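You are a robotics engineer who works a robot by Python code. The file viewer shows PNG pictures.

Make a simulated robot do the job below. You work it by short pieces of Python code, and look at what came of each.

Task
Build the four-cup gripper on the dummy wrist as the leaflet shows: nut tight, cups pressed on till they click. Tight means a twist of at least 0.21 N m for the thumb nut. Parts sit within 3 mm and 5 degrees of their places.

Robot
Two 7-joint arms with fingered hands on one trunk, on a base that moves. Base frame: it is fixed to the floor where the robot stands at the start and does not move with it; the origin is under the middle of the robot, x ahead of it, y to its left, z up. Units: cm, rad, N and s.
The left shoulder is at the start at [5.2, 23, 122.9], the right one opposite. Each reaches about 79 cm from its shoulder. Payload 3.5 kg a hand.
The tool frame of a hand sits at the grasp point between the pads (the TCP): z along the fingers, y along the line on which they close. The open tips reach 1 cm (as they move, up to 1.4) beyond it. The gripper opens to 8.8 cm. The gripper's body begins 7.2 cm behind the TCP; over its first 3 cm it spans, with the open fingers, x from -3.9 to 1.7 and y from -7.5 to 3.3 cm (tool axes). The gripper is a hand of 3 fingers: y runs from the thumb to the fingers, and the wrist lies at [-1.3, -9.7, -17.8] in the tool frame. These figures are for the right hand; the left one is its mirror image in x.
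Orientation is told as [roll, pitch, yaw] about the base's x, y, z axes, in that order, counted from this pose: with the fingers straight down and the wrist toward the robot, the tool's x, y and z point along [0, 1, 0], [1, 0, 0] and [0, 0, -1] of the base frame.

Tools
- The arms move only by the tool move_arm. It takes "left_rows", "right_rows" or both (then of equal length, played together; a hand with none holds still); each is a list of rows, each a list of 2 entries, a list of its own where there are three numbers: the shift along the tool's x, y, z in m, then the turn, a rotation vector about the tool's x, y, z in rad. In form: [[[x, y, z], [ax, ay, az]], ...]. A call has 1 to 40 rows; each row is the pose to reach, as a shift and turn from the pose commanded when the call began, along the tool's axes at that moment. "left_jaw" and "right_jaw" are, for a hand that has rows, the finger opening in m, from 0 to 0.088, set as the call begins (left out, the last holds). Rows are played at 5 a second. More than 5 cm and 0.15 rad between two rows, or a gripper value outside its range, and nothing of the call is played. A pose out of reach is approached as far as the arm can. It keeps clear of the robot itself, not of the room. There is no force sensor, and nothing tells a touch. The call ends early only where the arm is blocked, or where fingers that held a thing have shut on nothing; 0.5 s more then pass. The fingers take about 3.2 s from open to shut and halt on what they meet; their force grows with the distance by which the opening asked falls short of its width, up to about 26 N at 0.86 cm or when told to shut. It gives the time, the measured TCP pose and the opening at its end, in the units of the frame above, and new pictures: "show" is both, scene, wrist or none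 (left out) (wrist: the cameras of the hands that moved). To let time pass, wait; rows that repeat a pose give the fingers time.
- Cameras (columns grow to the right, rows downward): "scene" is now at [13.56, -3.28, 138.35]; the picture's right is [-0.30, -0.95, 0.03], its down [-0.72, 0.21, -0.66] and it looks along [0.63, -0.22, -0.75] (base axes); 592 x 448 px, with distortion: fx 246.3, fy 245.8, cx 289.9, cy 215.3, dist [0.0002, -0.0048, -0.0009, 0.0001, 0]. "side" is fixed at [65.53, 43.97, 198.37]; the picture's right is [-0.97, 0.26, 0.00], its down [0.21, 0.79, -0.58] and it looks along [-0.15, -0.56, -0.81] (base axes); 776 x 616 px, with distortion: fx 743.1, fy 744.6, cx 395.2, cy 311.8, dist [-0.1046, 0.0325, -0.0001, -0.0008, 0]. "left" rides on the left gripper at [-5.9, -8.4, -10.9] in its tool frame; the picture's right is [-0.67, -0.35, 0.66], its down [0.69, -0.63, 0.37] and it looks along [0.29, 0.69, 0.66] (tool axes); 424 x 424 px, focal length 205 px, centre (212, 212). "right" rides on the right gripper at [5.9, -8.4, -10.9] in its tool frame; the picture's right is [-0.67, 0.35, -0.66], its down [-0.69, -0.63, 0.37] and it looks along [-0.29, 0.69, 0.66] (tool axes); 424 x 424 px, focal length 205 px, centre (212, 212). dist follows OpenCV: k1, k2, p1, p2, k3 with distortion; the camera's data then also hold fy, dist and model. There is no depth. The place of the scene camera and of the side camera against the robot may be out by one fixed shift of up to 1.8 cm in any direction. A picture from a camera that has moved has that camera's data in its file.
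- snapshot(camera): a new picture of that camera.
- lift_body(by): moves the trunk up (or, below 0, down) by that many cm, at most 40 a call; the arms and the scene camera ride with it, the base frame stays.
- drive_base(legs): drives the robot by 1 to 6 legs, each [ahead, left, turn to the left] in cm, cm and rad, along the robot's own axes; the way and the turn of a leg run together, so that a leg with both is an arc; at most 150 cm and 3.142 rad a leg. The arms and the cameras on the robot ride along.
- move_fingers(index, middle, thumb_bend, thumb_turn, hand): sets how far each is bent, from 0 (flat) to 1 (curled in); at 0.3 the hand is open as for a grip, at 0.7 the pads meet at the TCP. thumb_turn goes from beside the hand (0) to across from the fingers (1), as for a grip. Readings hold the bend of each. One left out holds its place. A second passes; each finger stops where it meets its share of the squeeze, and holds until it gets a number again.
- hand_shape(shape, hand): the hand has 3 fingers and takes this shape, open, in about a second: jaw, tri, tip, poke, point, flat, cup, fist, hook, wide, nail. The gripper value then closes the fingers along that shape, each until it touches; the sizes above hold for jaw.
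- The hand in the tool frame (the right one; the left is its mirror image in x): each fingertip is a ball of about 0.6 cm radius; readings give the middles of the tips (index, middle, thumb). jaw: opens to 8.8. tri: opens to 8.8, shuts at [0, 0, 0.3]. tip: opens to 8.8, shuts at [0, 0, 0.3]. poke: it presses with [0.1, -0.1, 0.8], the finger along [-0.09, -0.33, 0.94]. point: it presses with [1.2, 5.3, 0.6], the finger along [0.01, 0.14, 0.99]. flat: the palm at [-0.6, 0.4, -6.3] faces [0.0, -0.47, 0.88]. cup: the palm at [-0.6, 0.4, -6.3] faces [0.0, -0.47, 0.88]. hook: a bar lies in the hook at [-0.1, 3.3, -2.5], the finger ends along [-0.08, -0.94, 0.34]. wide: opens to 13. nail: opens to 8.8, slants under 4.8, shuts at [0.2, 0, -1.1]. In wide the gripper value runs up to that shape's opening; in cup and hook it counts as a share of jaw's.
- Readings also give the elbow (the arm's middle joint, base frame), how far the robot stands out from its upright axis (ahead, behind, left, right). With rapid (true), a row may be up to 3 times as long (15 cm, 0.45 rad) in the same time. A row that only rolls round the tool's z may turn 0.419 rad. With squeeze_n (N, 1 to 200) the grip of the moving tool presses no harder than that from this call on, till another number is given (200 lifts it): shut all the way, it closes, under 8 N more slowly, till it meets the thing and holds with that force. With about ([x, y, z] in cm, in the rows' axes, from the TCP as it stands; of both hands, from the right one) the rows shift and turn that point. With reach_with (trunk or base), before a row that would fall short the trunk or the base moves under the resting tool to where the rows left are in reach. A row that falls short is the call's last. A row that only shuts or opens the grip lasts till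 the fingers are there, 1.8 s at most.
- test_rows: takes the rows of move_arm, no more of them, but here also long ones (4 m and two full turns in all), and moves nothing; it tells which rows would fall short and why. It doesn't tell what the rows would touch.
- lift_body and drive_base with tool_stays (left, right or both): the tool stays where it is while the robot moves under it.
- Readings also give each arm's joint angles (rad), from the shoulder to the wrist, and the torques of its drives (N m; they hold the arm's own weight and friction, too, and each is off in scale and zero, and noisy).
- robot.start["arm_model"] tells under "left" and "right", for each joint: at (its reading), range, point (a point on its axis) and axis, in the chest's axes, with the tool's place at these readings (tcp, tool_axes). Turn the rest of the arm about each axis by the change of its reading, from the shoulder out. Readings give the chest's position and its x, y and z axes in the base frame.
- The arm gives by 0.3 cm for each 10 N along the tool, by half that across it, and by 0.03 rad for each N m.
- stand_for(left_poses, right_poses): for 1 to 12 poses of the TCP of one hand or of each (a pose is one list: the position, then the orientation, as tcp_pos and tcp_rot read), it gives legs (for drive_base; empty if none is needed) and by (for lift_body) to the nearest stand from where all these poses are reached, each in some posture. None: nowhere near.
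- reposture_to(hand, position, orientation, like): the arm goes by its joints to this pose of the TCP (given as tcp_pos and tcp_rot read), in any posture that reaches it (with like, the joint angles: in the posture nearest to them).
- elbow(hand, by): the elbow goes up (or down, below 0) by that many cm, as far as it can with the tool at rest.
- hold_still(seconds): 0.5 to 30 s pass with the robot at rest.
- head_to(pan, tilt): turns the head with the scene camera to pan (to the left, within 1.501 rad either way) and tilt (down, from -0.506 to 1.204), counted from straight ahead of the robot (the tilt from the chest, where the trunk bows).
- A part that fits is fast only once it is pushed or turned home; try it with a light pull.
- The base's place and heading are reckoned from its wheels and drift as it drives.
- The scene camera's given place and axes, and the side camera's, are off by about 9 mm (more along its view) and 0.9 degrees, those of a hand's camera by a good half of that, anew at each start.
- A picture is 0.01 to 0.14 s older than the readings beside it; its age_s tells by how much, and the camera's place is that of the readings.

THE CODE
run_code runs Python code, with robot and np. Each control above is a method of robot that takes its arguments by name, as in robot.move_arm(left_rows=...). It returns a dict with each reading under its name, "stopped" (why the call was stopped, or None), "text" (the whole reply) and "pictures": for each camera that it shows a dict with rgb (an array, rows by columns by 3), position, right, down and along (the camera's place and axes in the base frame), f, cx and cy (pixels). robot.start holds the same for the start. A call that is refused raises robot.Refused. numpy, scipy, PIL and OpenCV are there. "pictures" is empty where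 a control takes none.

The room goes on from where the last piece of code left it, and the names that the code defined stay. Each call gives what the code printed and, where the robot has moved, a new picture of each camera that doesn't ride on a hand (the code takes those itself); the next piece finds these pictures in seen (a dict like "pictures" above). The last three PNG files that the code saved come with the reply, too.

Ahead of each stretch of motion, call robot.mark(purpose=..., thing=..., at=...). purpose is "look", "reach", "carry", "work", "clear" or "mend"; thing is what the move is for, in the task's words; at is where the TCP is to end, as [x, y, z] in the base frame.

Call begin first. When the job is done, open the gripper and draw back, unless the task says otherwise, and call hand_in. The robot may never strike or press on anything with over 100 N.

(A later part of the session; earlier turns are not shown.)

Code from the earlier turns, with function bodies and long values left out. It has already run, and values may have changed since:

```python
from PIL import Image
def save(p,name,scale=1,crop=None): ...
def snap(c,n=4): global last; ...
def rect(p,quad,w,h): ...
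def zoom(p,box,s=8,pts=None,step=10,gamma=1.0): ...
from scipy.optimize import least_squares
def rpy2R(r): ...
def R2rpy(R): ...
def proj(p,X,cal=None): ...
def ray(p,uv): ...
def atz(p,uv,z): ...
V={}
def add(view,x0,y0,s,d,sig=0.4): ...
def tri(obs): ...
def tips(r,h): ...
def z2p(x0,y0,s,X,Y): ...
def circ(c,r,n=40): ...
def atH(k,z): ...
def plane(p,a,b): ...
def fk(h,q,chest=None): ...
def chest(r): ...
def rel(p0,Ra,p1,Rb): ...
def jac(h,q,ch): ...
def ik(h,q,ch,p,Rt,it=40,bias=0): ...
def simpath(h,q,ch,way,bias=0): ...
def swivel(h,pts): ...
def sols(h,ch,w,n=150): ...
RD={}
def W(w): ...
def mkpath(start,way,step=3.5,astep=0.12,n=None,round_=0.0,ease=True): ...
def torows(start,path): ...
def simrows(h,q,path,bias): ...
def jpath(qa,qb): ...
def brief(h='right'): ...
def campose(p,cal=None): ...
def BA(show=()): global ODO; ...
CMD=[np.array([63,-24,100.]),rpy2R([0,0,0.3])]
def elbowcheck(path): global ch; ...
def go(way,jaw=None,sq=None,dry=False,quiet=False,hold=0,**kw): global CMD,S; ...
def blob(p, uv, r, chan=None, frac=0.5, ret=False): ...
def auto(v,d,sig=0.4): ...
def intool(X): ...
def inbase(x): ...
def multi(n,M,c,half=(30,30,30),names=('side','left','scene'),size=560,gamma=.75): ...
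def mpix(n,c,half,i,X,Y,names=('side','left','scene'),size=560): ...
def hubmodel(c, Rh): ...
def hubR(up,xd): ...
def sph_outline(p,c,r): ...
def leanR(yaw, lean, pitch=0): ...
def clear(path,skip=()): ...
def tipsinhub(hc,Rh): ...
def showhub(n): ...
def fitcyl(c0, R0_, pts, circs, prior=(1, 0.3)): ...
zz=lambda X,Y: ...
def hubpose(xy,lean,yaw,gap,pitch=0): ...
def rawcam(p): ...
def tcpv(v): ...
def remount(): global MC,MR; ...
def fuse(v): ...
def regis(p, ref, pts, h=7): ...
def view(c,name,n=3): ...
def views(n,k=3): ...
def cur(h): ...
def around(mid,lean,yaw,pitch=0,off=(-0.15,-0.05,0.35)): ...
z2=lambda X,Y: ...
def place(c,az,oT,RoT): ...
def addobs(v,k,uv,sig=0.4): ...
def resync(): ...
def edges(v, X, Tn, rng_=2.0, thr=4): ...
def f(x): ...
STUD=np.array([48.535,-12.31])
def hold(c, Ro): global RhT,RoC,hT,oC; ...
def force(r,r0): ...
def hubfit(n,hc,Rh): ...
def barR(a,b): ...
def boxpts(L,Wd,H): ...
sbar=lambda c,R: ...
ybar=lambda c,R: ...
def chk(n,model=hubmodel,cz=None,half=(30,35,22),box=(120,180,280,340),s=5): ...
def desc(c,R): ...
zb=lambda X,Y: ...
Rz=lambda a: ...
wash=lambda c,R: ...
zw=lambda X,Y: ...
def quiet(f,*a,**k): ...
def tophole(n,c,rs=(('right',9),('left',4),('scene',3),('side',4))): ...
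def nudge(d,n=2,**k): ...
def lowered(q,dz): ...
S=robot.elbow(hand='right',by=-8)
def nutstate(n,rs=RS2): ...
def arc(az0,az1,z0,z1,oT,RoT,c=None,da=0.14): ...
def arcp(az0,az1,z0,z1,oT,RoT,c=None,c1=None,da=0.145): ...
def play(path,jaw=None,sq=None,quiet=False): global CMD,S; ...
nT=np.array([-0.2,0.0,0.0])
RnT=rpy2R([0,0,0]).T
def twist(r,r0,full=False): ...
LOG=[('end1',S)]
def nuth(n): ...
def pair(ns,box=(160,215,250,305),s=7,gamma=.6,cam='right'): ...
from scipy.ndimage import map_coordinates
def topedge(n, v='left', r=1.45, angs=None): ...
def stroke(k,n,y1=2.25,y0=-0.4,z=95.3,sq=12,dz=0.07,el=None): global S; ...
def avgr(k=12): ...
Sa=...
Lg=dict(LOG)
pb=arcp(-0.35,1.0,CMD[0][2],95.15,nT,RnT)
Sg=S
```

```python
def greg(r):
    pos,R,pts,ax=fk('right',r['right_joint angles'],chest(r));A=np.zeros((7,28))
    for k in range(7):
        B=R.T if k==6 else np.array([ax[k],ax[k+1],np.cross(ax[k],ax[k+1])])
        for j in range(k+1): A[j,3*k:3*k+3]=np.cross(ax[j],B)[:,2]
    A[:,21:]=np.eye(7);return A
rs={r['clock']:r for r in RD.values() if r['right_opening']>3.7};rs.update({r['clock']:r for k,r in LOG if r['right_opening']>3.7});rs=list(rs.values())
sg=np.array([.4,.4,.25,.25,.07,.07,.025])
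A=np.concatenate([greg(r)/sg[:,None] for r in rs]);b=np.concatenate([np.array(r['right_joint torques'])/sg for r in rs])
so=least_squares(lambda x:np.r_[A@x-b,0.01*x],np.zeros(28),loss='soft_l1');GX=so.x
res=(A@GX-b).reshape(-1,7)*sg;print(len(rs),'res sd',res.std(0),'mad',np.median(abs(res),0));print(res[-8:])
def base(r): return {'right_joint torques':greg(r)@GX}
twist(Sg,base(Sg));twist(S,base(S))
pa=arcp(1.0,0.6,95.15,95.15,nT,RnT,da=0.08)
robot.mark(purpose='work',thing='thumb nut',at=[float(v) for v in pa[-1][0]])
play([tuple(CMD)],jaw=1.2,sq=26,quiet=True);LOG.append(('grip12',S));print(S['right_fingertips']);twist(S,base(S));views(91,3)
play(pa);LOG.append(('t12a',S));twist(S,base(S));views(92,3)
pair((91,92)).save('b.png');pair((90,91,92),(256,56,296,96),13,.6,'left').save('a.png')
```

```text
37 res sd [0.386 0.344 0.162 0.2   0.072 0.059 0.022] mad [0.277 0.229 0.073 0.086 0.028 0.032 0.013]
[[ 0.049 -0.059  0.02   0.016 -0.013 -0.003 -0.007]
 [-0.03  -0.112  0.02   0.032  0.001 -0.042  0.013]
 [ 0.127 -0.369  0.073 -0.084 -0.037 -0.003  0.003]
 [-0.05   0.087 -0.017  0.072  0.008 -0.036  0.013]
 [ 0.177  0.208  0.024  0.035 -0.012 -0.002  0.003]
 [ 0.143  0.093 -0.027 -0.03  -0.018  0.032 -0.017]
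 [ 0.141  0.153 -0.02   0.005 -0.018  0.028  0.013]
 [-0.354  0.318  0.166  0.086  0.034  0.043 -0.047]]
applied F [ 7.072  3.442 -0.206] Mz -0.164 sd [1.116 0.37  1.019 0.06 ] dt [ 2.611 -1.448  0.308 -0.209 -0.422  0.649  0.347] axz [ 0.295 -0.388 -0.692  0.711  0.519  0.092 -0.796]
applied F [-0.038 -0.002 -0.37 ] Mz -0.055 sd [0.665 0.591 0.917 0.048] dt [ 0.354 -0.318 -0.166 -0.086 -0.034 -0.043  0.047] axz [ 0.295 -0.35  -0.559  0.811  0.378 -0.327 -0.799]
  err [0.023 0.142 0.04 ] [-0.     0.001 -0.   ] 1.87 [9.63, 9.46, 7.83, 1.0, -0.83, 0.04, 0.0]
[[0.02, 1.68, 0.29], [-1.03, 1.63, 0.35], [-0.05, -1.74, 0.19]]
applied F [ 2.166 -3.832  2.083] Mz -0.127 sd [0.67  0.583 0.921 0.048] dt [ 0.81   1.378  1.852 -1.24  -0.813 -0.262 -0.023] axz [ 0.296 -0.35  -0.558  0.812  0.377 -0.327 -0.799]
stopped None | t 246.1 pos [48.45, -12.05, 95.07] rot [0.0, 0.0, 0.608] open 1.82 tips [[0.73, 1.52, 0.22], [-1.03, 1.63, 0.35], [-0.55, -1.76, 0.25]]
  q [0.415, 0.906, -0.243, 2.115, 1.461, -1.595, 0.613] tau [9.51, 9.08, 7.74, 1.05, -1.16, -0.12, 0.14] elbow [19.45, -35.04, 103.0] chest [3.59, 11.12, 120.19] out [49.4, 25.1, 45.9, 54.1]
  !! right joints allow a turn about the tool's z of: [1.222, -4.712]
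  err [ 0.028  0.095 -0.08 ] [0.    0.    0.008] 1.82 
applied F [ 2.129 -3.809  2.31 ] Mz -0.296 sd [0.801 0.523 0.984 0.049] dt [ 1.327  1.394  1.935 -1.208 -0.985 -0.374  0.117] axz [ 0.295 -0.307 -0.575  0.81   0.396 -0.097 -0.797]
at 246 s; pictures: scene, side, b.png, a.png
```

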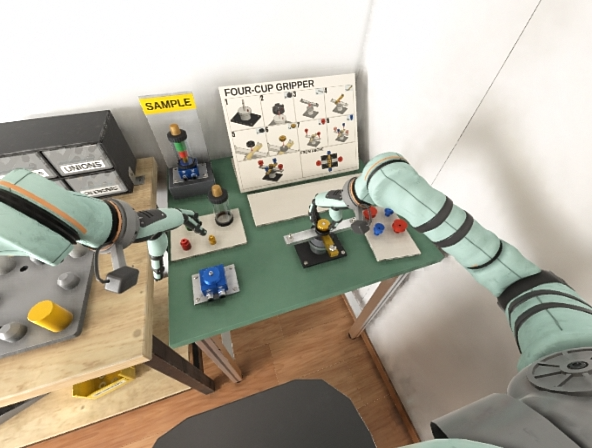

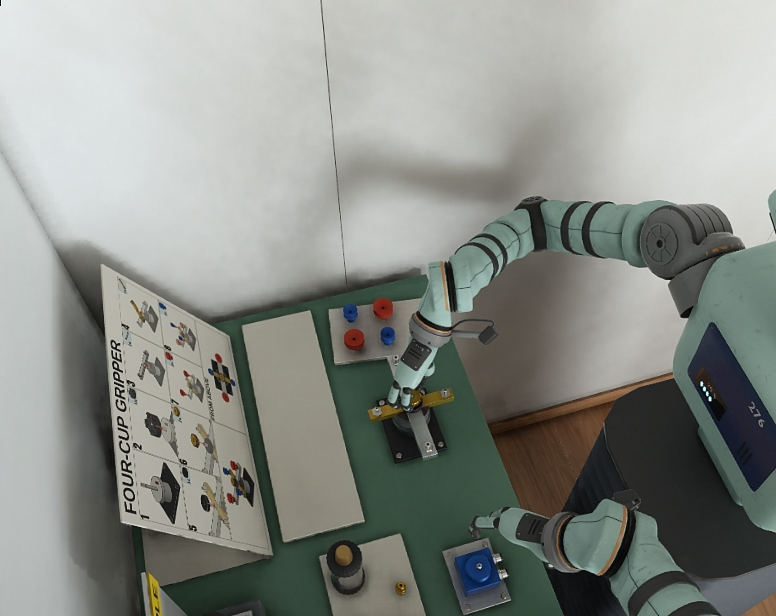

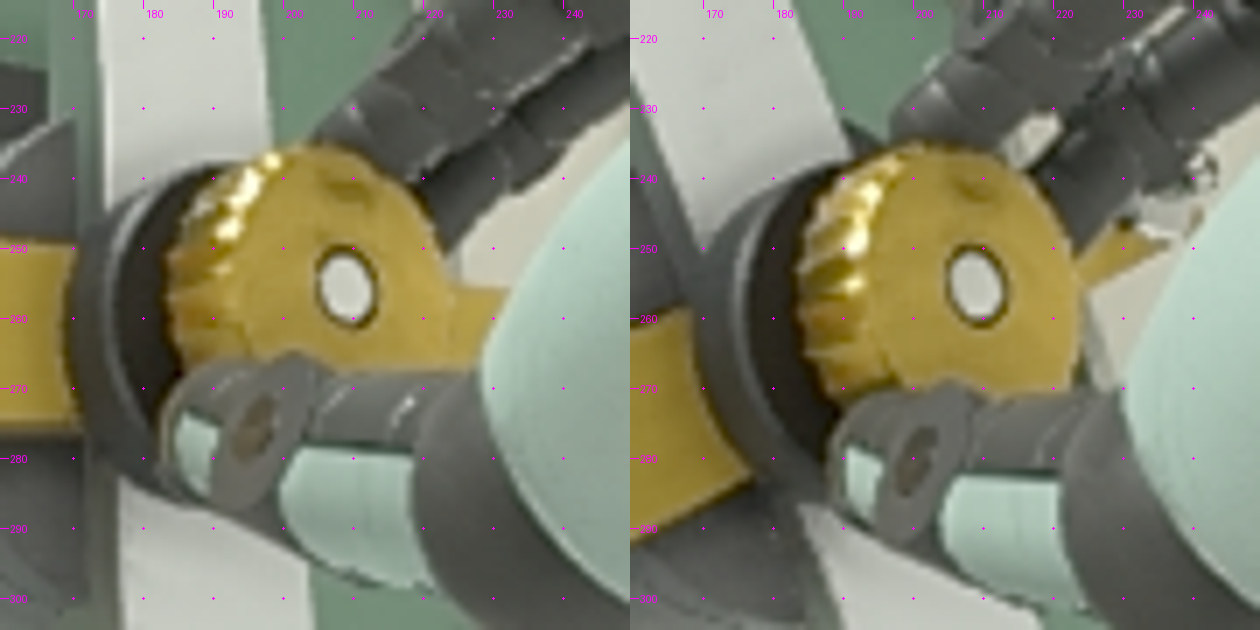

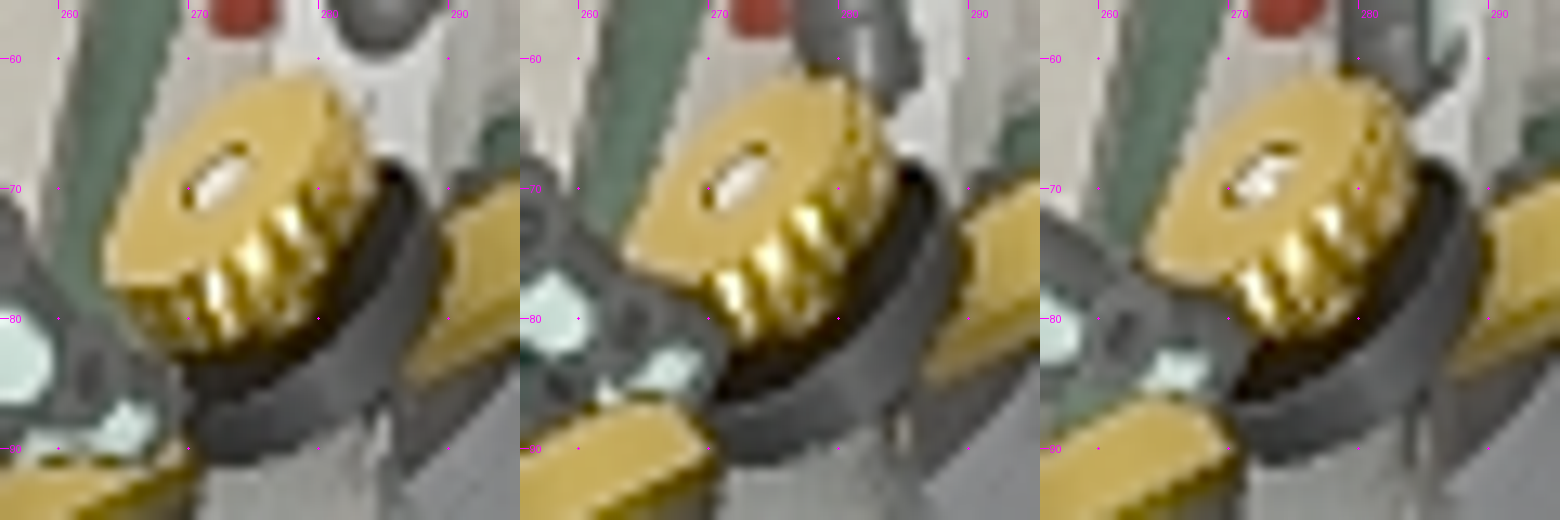

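```python
pa=arcp(0.6,0.32,95.15,95.15,nT,RnT,da=0.07)
robot.mark(purpose='work',thing='thumb nut',at=[float(v) for v in pa[-1][0]])
play(pa);LOG.append(('t12b',S));twist(S,base(S));views(93,3)
pair((92,93)).save('b.png');pair((91,92,93),(256,56,296,96),13,.6,'left').save('a.png')
```

```text
stopped None | t 247.6 pos [48.53, -11.51, 95.21] rot [0.009, 0.001, 0.321] open 1.65 tips [[0.4, 0.93, 0.17], [-1.04, 1.4, 0.3], [1.17, -0.03, -0.31]]
  q [0.428, 0.881, -0.29, 2.194, 1.295, -1.714, 1.012] tau [6.15, 12.64, 8.34, 0.39, -2.02, -2.32, -0.31] elbow [20.3, -34.44, 102.41] chest [3.9, 11.4, 120.11] out [49.7, 25.1, 46.1, 53.2]
  !! right joints allow a turn about the tool's z of: [0.873, -4.887]
  err [0.058 0.61  0.06 ] [0.008 0.004 0.001] 1.65 
applied F [ -4.075 -14.219   3.957] Mz -0.089 sd [0.873 0.435 1.015 0.049] dt [-1.885  5.421  2.716 -1.886 -1.727 -2.489 -0.333] axz [ 0.297 -0.315 -0.59   0.802  0.417  0.042 -0.797]
at 248 s; pictures: scene, side, b.png, a.png
```

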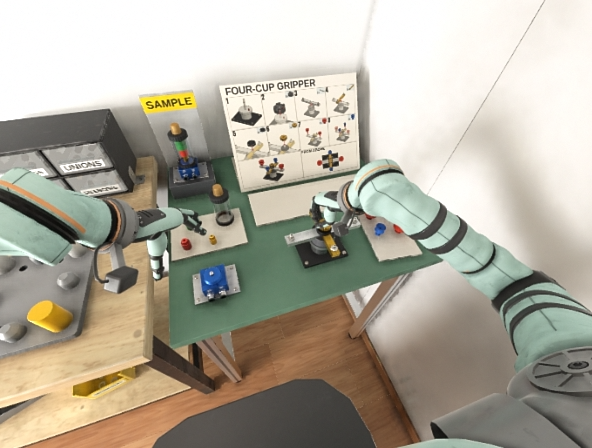

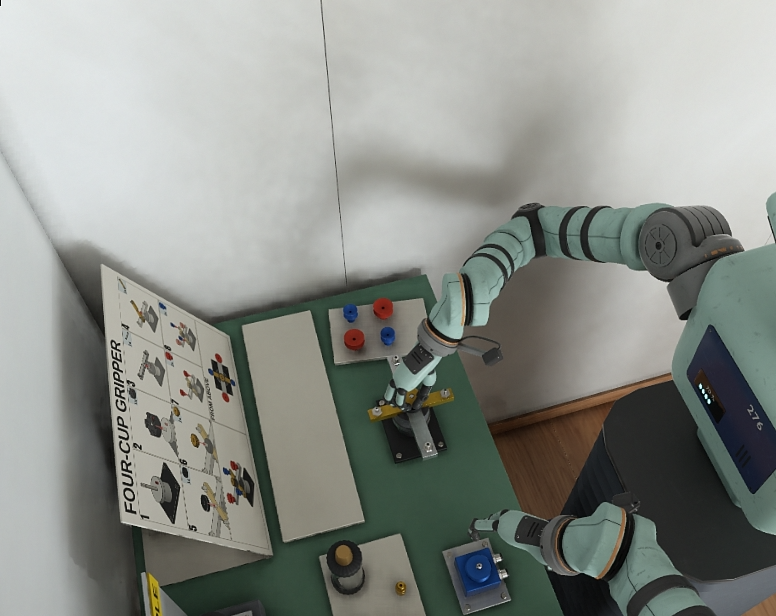

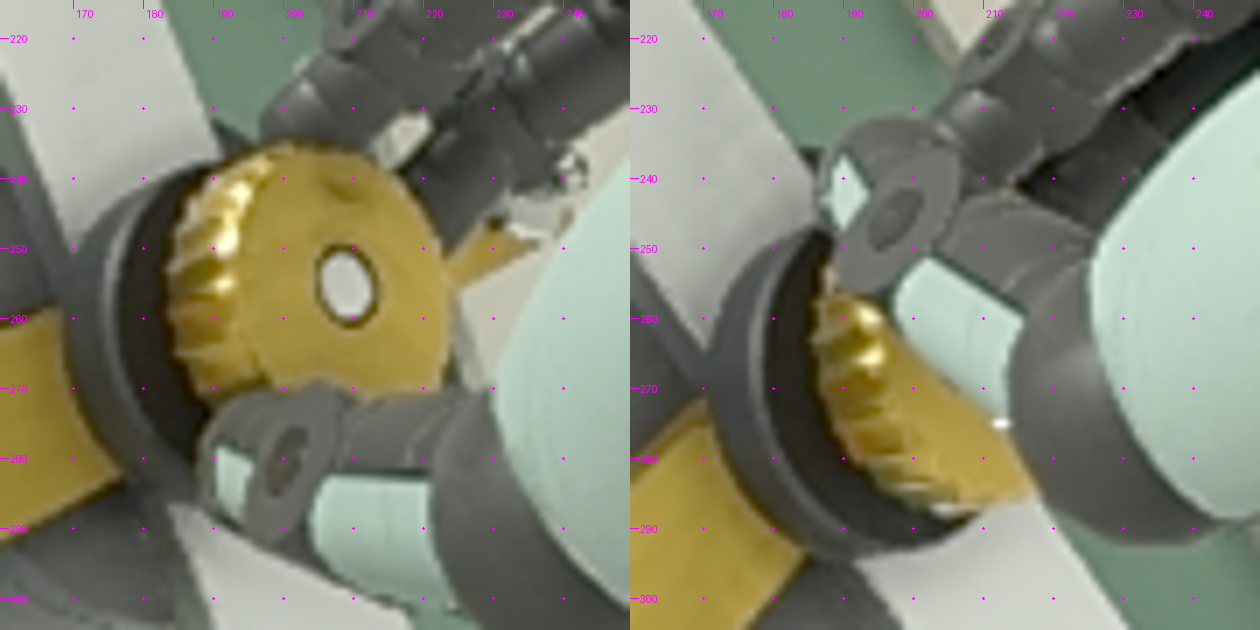

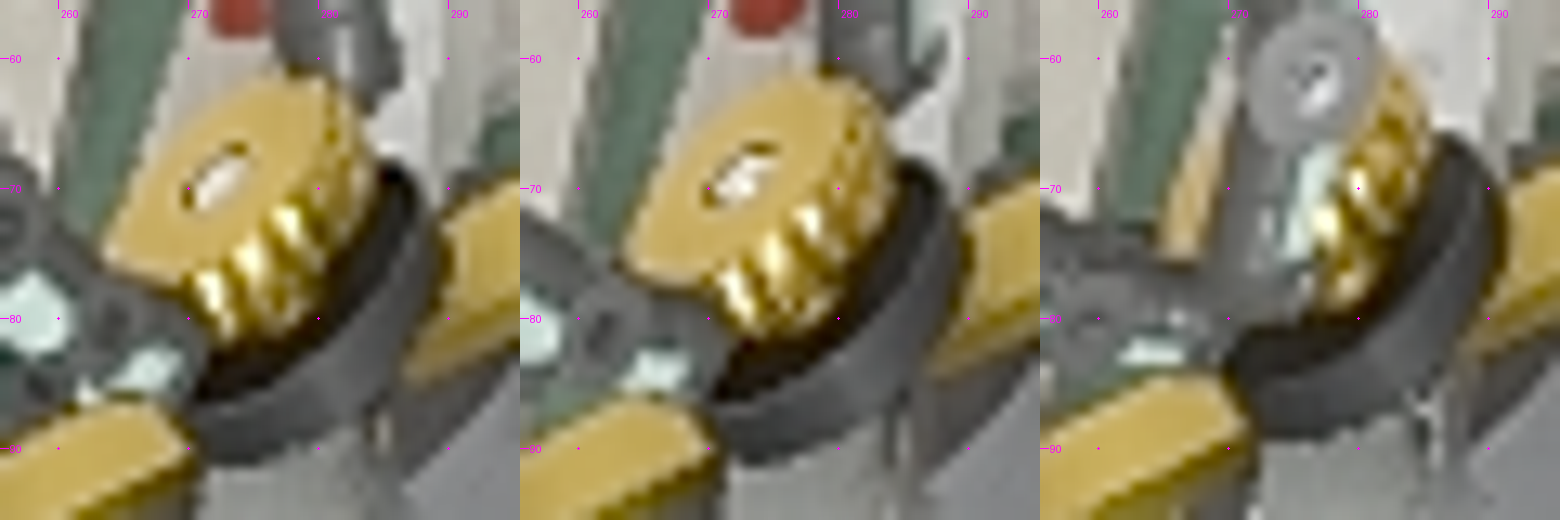

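```python
def wrench(r,r0=None,pm=0.12,sc=0.06,sg=np.array([.3,.3,.12,.12,.04,.04,.018])):
    r0=base(r) if r0 is None else r0
    pos,R,pts,ax=fk('right',r['right_joint angles'],chest(r));c=pos+(np.array([*STUD,94.9])-r['right_tcp_pos'])
    J=np.c_[np.cross(ax,c-pts)@R/100,ax@R];dt=np.array(r['right_joint torques'])-r0['right_joint torques']
    w=1/np.hypot(sg,sc*dt);A=np.r_[J*w[:,None],[[0,0,0,1/pm,0,0],[0,0,0,0,1/pm,0]]];b=np.r_[dt*w,0,0]
    x=np.linalg.lstsq(A,b,rcond=None)[0];sd=np.sqrt(np.diag(np.linalg.inv(A.T@A)))
    print('tool F',np.round(x[:3],1),'M',np.round(x[3:],3),'sd',np.round(sd[3:],3),'chi',np.round(np.linalg.norm(A@x-b),1));return x
for k,r in LOG:
    if not k.startswith('open'): print(k,end=' ');wrench(r)
r=dict(LOG)['t12a'];pos,R,pts,ax=fk('right',r['right_joint angles'],chest(r));print(pos,r['right_tcp_pos']);print(np.c_[np.cross(ax,pos-pts)@R/100,ax@R])
print([ (k,r['right_bend']) for k,r in LOG[-7:]])
```

```text
end1 tool F [1.7 3.8 3.1] M [-0.03  -0.172  0.144] sd [0.096 0.088 0.056] chi 2.6
grip2 tool F [ 1.   0.8 -1.2] M [ 0.056  0.056 -0.04 ] sd [0.073 0.103 0.06 ] chi 2.5
end2 tool F [1.6 3.7 1.1] M [ 0.077 -0.002 -0.02 ] sd [0.09  0.094 0.06 ] chi 1.1
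grip3 tool F [-0.6  0.1 -0.1] M [-0.035  0.047 -0.008] sd [0.073 0.103 0.06 ] chi 1.7
end3 tool F [-3.4  3.6 -1.4] M [-0.007  0.153 -0.072] sd [0.096 0.101 0.066] chi 2.8
grip4 tool F [ 0.2  0.5 -1.2] M [ 0.017  0.08  -0.049] sd [0.073 0.103 0.06 ] chi 2.2
end4 tool F [-0.1  4.9 -1.3] M [ 0.051 -0.093  0.062] sd [0.094 0.101 0.063] chi 2.1
grip5 tool F [-0.6 -1.1 -0. ] M [-0.093  0.116 -0.046] sd [0.074 0.103 0.059] chi 2.6
end5 tool F [-1.2  5.3 -0.5] M [ 0.045 -0.055 -0.002] sd [0.095 0.101 0.064] chi 1.5
grip6 tool F [-0.4 -0.1 -1.1] M [-0.009 -0.04   0.037] sd [0.073 0.103 0.06 ] chi 0.7
end6 tool F [-1.8  4.8 -2.9] M [-0.022 -0.109  0.145] sd [0.098 0.104 0.066] chi 1.9
grip7 tool F [-0.1  0.4 -0.3] M [ 0.028 -0.062  0.032] sd [0.073 0.103 0.059] chi 1.3
end7 tool F [-1.6  5.   0.6] M [ 0.082  0.083 -0.036] sd [0.091 0.102 0.063] chi 2.7
grip8 tool F [-0.5 -1.4 -0.5] M [-0.086  0.047 -0.023] sd [0.074 0.103 0.059] chi 1.5
end8 tool F [-1.4  4.1 -1.6] M [ 0.015 -0.09   0.052] sd [0.092 0.104 0.065] chi 1.8
grip9 tool F [ 0.6  0.9 -0.9] M [ 0.035 -0.075  0.039] sd [0.073 0.102 0.06 ] chi 1.5
end9 tool F [-0.3  4.  -4.7] M [-0.011 -0.11   0.111] sd [0.1   0.1   0.063] chi 1.8
grip10 tool F [-0.6 -0.6  0.5] M [-0.136  0.182 -0.102] sd [0.073 0.102 0.06 ] chi 4.0
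end10 tool F [-0.5  4.7 -2.1] M [ 0.036 -0.113  0.125] sd [0.097 0.1   0.064] chi 2.3
grip11 tool F [-1.2 -0.5  0.1] M [-0.105  0.176 -0.078] sd [0.073 0.103 0.06 ] chi 3.6
end11 tool F [6.5 5.5 0.5] M [-0.029 -0.133  0.216] sd [0.088 0.1   0.07 ] chi 2.2
back12 tool F [0.  0.5 0.3] M [0.106 0.003 0.049] sd [0.102 0.078 0.052] chi 2.0
grip12 tool F [-4.7 -2.1 -1.9] M [-0.031  0.121  0.076] sd [0.104 0.087 0.057] chi 1.9
t12a tool F [-4.7  0.2 -2.3] M [0.081 0.037 0.281] sd [0.11  0.083 0.056] chi 1.8
t12b tool F [-12.1  -9.8  -4.3] M [-0.067 -0.036  0.151] sd [0.113 0.1   0.07 ] chi 1.6
[ 48.084 -12.041  95.417] [48.45, -12.05, 95.07]
[[-0.039  0.281 -0.387 -0.801 -0.52  -0.296]
 [-0.311 -0.175 -0.042  0.437 -0.847  0.304]
 [-0.241  0.069 -0.308 -0.792 -0.202  0.576]
 [ 0.275  0.018 -0.182 -0.519 -0.274 -0.81 ]
 [ 0.2   -0.029  0.002  0.135  0.909 -0.394]
 [ 0.115  0.127 -0.078 -0.708  0.699  0.1  ]
 [ 0.03   0.01  -0.008  0.     0.602  0.799]]
[('grip11', [0.59, 0.59, 0.59, 1.0]), ('end11', [0.6, 0.61, 0.58, 1.0]), ('open11', [0.52, 0.52, 0.53, 1.0]), ('back12', [0.52, 0.52, 0.52, 1.0]), ('grip12', [0.6, 0.6, 0.6, 1.0]), ('t12a', [0.62, 0.6, 0.6, 1.0]), ('t12b', [0.68, 0.63, 0.62, 0.95])]
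at 248 s; pictures: none, as the robot has not moved
```

```python
p1=(CMD[0]+np.array([0,0,.5]),CMD[1])
robot.mark(purpose='mend',thing='thumb nut',at=[float(v) for v in p1[0]])
play([(CMD[0]+np.array([0,0,.2]),CMD[1]),p1,p1,p1],jaw=4.0);wrench(S)
views(94,3);print('stud in tool',intool(np.array([*STUD,95.3])),topedge(94))
pair((92,94)).save('b.png');pair((90,92,94),(256,56,296,96),13,.6,'left').save('a.png')
```

```text
stopped None | t 248.9 pos [48.45, -12.15, 95.73] rot [0.006, -0.002, 0.317] open 4.16 tips [[0.45, 2.57, 0.27], [-0.89, 2.61, 0.34], [-0.01, -2.85, 0.27]]
  q [0.435, 0.894, -0.281, 2.194, 1.314, -1.726, 1.019] tau [7.89, 7.76, 5.57, 2.08, -0.3, 0.16, 0.0] elbow [20.38, -34.93, 102.51] chest [3.76, 11.09, 119.92] out [50.3, 25.1, 45.8, 53.6]
  !! right joints allow a turn about the tool's z of: [0.873, -2.618]
  err [-0.022 -0.03   0.08 ] [ 0.006 -0.    -0.003] 4.16 
tool F [-0.3  0.1  0.4] M [-0.024  0.038 -0.043] sd [0.106 0.078 0.048] chi 1.5
stud in tool [-0.219  0.019  0.422] 95.294
at 249 s; pictures: scene, side, b.png, a.png
```

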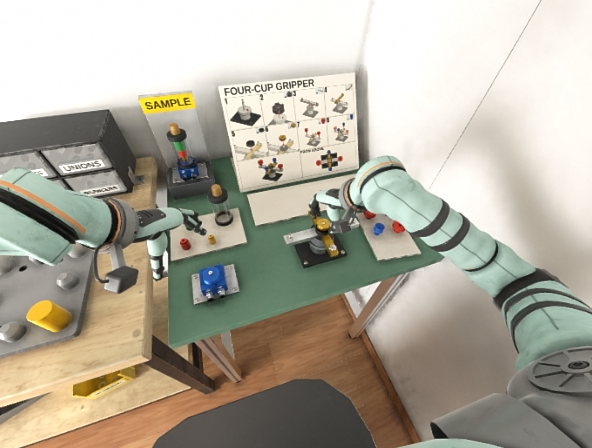

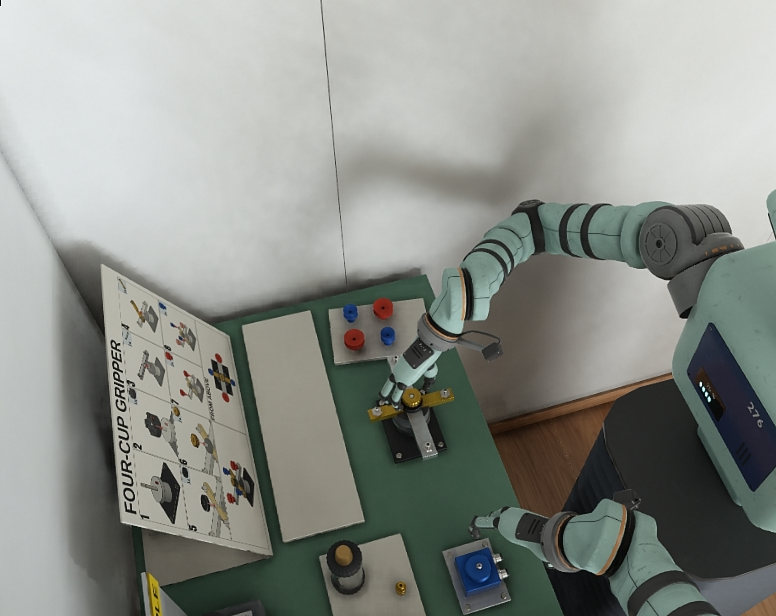

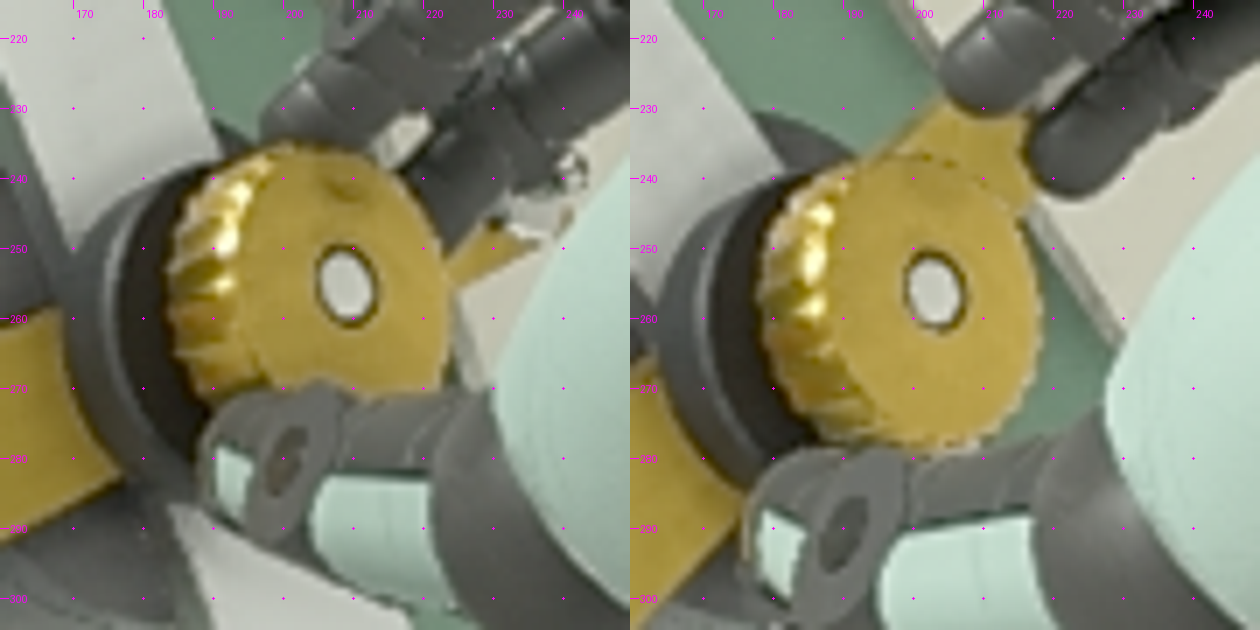

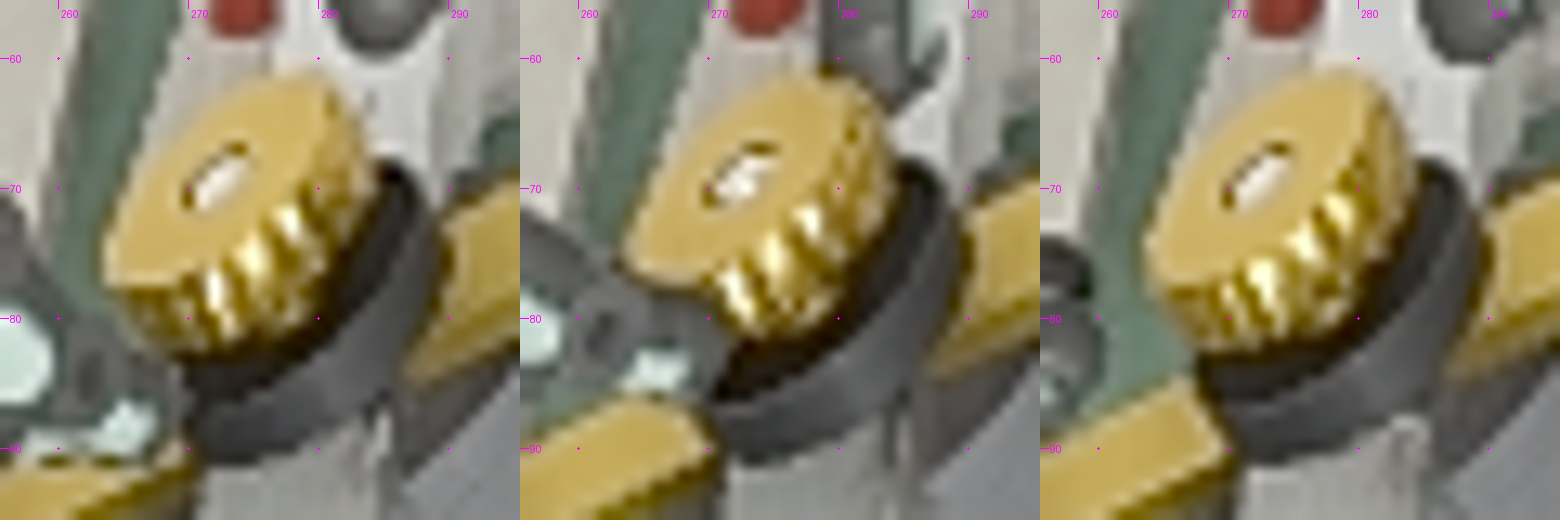

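```python
Sf=S
pd=[place([*STUD,z],0.32,nT,RnT) for z in(95.4,95.05,94.92)]
pa=arcp(0.32,-0.02,94.92,94.92,nT,RnT,da=0.07)
robot.mark(purpose='work',thing='thumb nut',at=[float(v) for v in pa[-1][0]])
play(pd,quiet=True);wrench(S);LOG.append(('back13',S))
play([tuple(CMD)],jaw=1.4,sq=23,quiet=True);LOG.append(('grip13',S));print(S['right_fingertips']);wrench(S);views(95,3)
play(pa);LOG.append(('t13a',S));twist(S,base(S));wrench(S);views(96,3)
pair((95,96)).save('b.png');pair((94,95,96),(256,56,296,96),13,.6,'left').save('a.png')
```

```text
err [ 0.068  0.    -0.13 ] [ 0.006  0.002 -0.001] 4.15 [8.25, 6.98, 5.56, 2.35, -0.3, 0.14, 0.06]
tool F [ 0.4  0.  -0.1] M [ 0.034 -0.068  0.082] sd [0.105 0.075 0.048] chi 1.3
  err [-0.072  0.    -0.14 ] [ 0.006  0.002 -0.001] 2.18 [8.99, 8.44, 6.6, 2.04, -0.74, 0.0, 0.03]
[[0.53, 1.62, 0.22], [-0.91, 1.66, 0.34], [-0.06, -1.86, 0.22]]
tool F [-2.   0.5 -1.8] M [0.029 0.017 0.045] sd [0.106 0.079 0.05 ] chi 1.9
stopped None | t 252.9 pos [48.42, -12.07, 94.82] rot [0.004, 0.001, -0.016] open 1.96 tips [[0.71, 1.55, 0.38], [-0.91, 1.66, 0.32], [-0.25, -1.84, 0.18]]
  q [0.457, 0.819, -0.358, 2.229, 1.182, -1.97, 1.468] tau [8.98, 8.45, 6.95, 1.22, -1.41, -0.73, 0.03] elbow [21.31, -32.87, 101.28] chest [3.58, 11.08, 120.11] out [49.5, 25.1, 45.9, 51.6]
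  !! right joints allow a turn about the tool's z of: [0.524, -5.236]
  err [-0.119  0.04  -0.1  ] [0.004 0.001 0.004] 1.96 
applied F [ 2.185 -4.228  1.272] Mz -0.123 sd [0.954 0.37  1.013 0.052] dt [ 0.822  1.886  1.588 -1.194 -1.01  -0.762  0.007] axz [ 0.295 -0.344 -0.628  0.775  0.445  0.117 -0.8  ]
tool F [-4.3  2.7 -1.3] M [ 0.058 -0.001  0.12 ] sd [0.102 0.096 0.06 ] chi 1.2
at 253 s; pictures: scene, side, b.png, a.png
```

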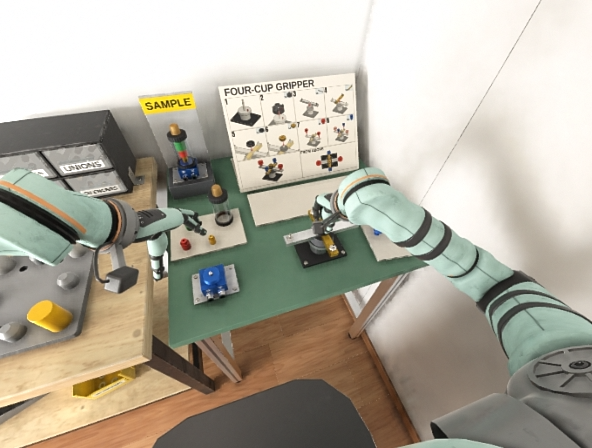

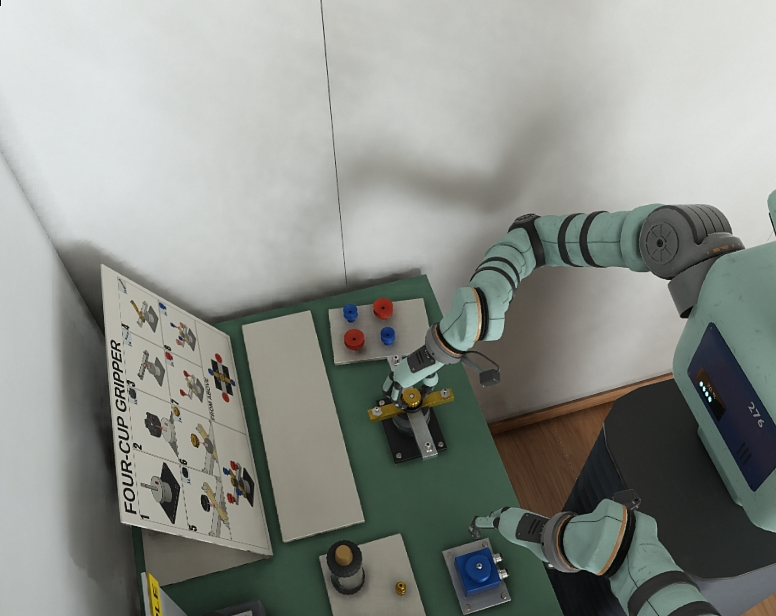

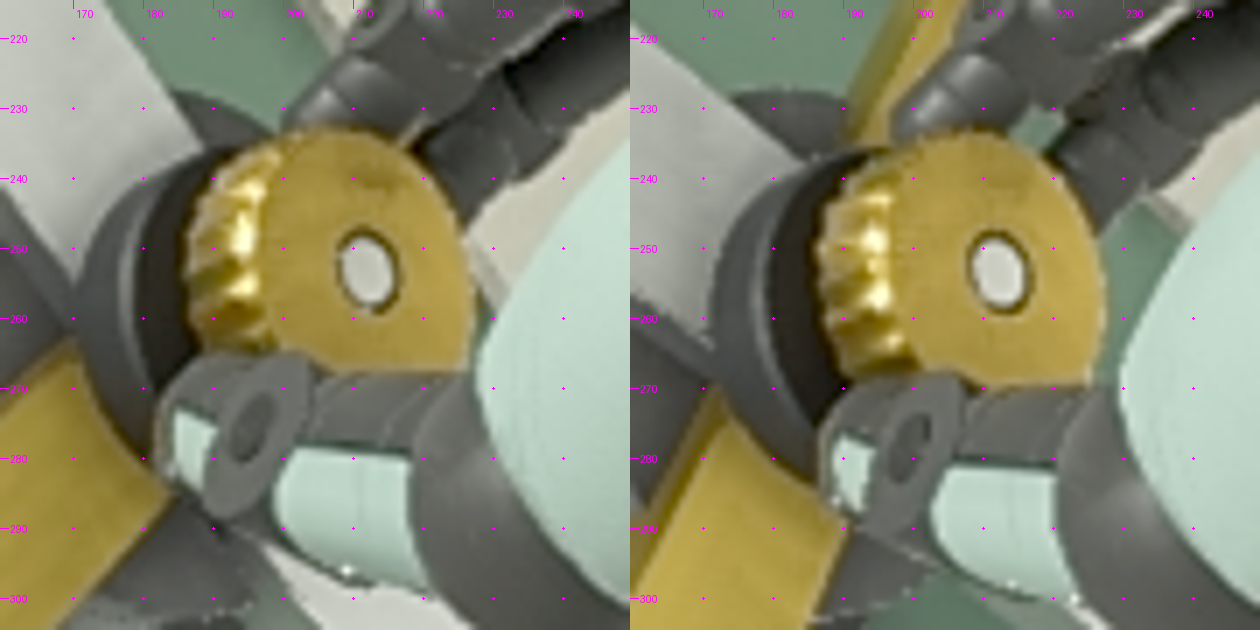

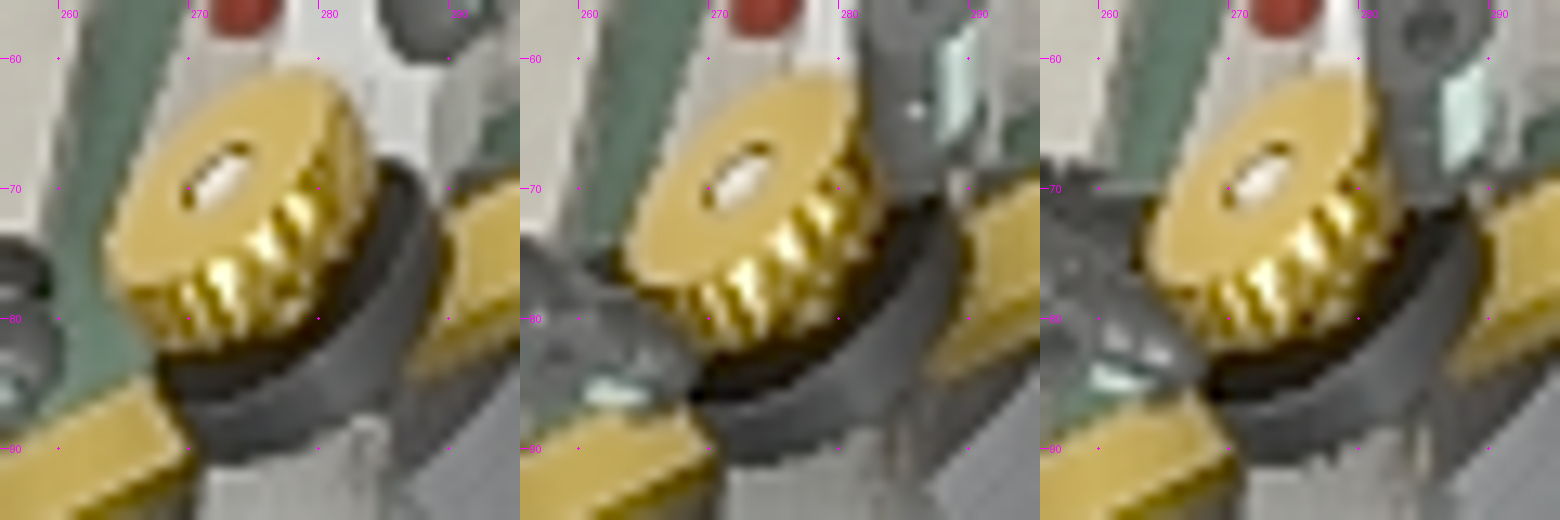

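```python
pa=arcp(-0.02,-0.2,94.92,94.92,nT,RnT,da=0.09)
robot.mark(purpose='work',thing='thumb nut',at=[float(v) for v in pa[-1][0]])
play(pa);LOG.append(('t13b',S));twist(S,base(S));wrench(S);views(97,3)
pair((96,97)).save('b.png');pair((95,96,97),(256,56,296,96),13,.6,'left').save('a.png')
```

```text
stopped None | t 254.2 pos [48.97, -11.68, 94.68] rot [0.004, 0.0, -0.194] open 1.81 tips [[0.51, 0.97, 0.1], [-0.97, 1.48, 0.19], [1.11, -0.01, -0.3]]
  q [0.496, 0.768, -0.403, 2.229, 1.173, -2.159, 1.733] tau [6.04, 9.81, 6.43, 1.92, -1.26, -2.34, -0.33] elbow [22.28, -31.55, 100.93] chest [4.14, 11.28, 120.03] out [49.7, 25.1, 46.1, 50.0]
  !! right joints allow a turn about the tool's z of: [0.349, -5.411]
  err [ 0.395  0.434 -0.24 ] [ 0.004 -0.001  0.006] 1.81 
applied F [ -8.183 -11.261   3.733] Mz -0.087 sd [0.991 0.36  1.025 0.054] dt [-2.349  3.703  1.214 -0.56  -0.817 -2.286 -0.353] axz [ 0.297 -0.375 -0.65   0.755  0.466  0.118 -0.797]
tool F [-12.1  -6.4  -3.4] M [-0.136 -0.1    0.122] sd [0.096 0.104 0.077] chi 2.2
at 254 s; pictures: scene, side, b.png, a.png
```

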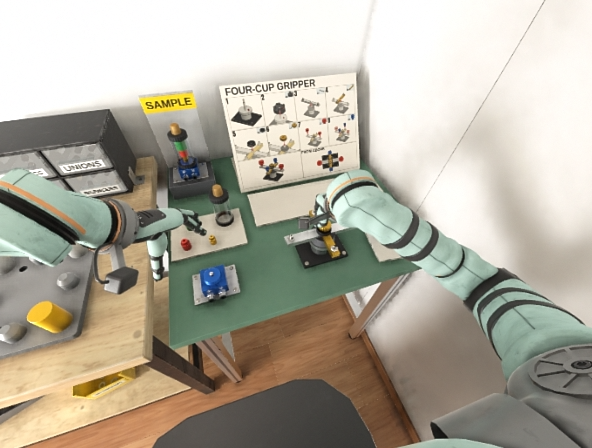

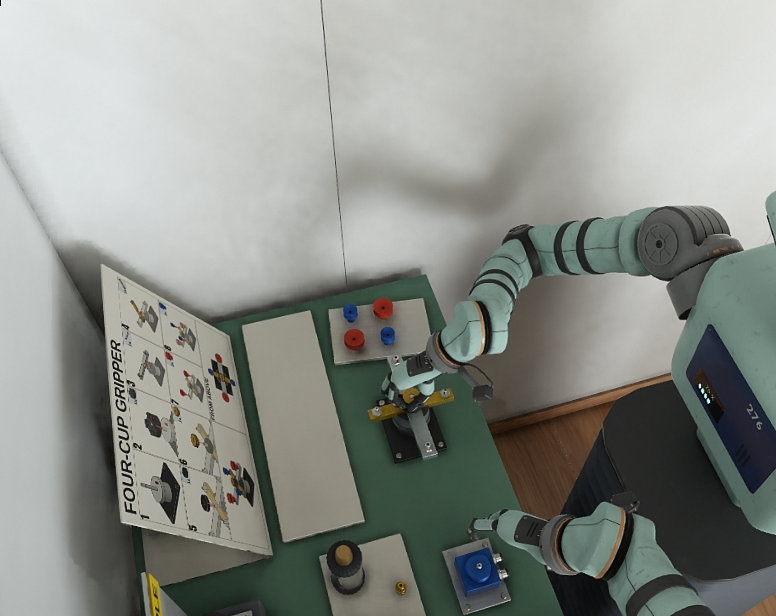

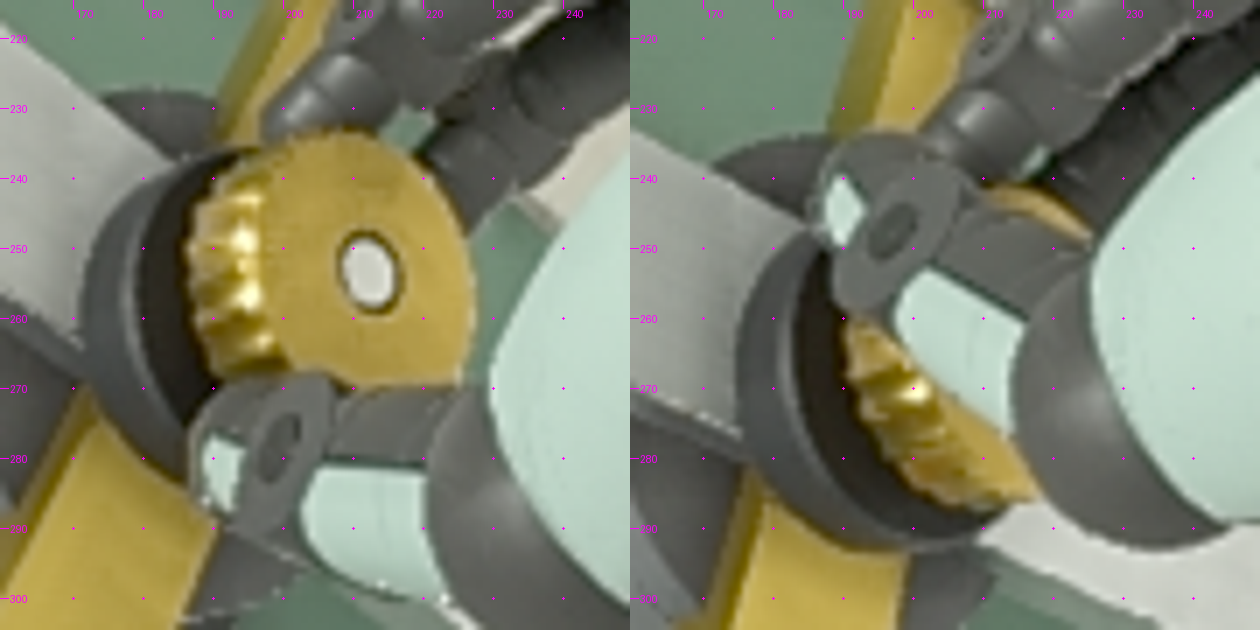

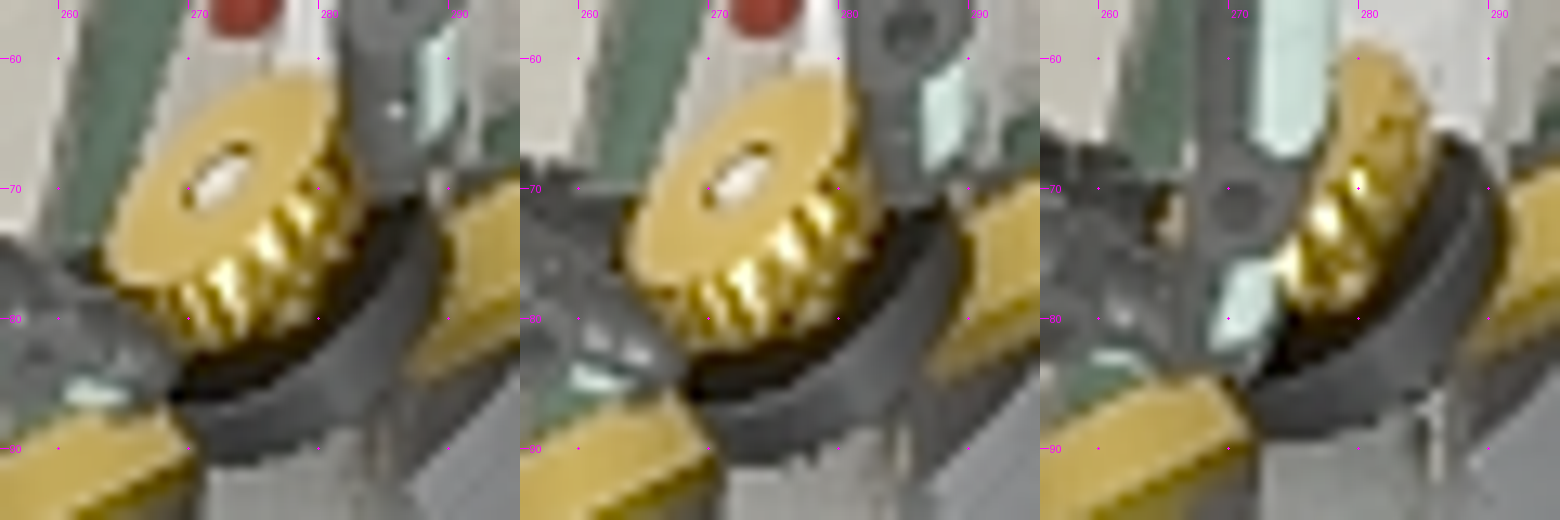

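```python
c0=CMD[0].copy();pu=[(c0+np.array([0,0,z]),CMD[1]) for z in(.1,.3,.6,1.2,2.2,3.0)]
robot.mark(purpose='clear',thing='thumb nut',at=[float(v) for v in pu[-1][0]])
play(pu,jaw=5.2);wrench(S)
views(98,4);print(topedge(98))
def knurl(n,z=94.95,r=1.42,v='left',w=0.75):
    p=V[v+str(n)];g=p['rgb'].astype(float).mean(2);d=np.array(p['position'])[:2]-STUD;a=np.arctan2(d[1],d[0])+np.linspace(-w,w,121)
    s=0
    for zz in(z-.15,z,z+.15):
        uv=proj(p,np.c_[STUD[0]+r*np.cos(a),STUD[1]+r*np.sin(a),0*a+zz]);s=s+map_coordinates(g,[uv[:,1],uv[:,0]],order=3)
    wn=np.hanning(121);s=(s-(s*wn).sum()/wn.sum())*wn
    amp=[abs((s*np.exp(-1j*k*a)).sum()) for k in range(12,26)];c=(s*np.exp(1j*18*a)).sum()
    return 12+int(np.argmax(amp)),round(float(np.angle(c)/2/np.pi),2),int(abs(c))
for n in(80,82,83,85,86,88,89,90,91,92,93,94,95,96,97,98):print(n,knurl(n),knurl(n,v='side'),topedge(n))
pair((90,94,96,98),(256,56,296,96),10,.6,'left').save('a.png')
Image.fromarray(V['right98']['rgb']).resize((848,848)).save('b.png')
```

```text
stopped None | t 255.9 pos [48.61, -12.21, 97.76] rot [0.001, -0.001, -0.198] open 5.13 tips [[0.51, 3.14, 0.32], [-0.83, 3.2, 0.44], [0.07, -3.34, 0.15]]
  q [0.557, 0.796, -0.372, 2.26, 1.325, -2.283, 1.824] tau [9.21, 6.9, 5.56, 2.07, -0.41, -0.16, 0.07] elbow [23.5, -32.1, 102.22] chest [3.77, 11.15, 120.08] out [50.3, 25.1, 45.8, 50.6]
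  !! right joints allow a turn about the tool's z of: [0.175, -2.793]
  err [ 0.035 -0.096 -0.16 ] [ 0.001 -0.001  0.002] 5.13 
tool F [-0.7 -0.7 -1.2] M [0.115 0.031 0.072] sd [0.091 0.1   0.055] chi 2.3
95.302
80 (17, 0.31, 7132) (21, -0.29, 990) 95.37
82 (17, -0.48, 7434) (20, -0.16, 1834) 95.348
83 (17, -0.49, 7189) (19, -0.1, 1477) 95.346
85 (18, -0.3, 7436) (21, 0.06, 1555) 95.307
86 (18, -0.3, 7323) (21, 0.07, 1568) 95.312
88 (17, -0.33, 8093) (21, 0.04, 1551) 95.304
89 (18, -0.26, 7356) (21, 0.1, 1793) 95.311
90 (18, -0.29, 7530) (12, -0.23, 496) 95.306
91 (18, -0.36, 7483) (15, 0.09, 1285) 95.266
92 (18, -0.33, 7194) (14, -0.22, 1245) 95.27
93 (21, 0.15, 3562) (12, -0.3, 556) 95.32
94 (18, -0.01, 7446) (19, 0.27, 2152) 95.294
95 (18, -0.02, 6846) (20, 0.28, 2237) 95.284
96 (18, -0.03, 7051) (19, 0.24, 2343) 95.281
97 (17, 0.17, 6703) (13, -0.22, 97) 95.388
98 (17, 0.01, 7284) (20, 0.31, 2254) 95.302
at 256 s; pictures: scene, side, a.png, b.png
```

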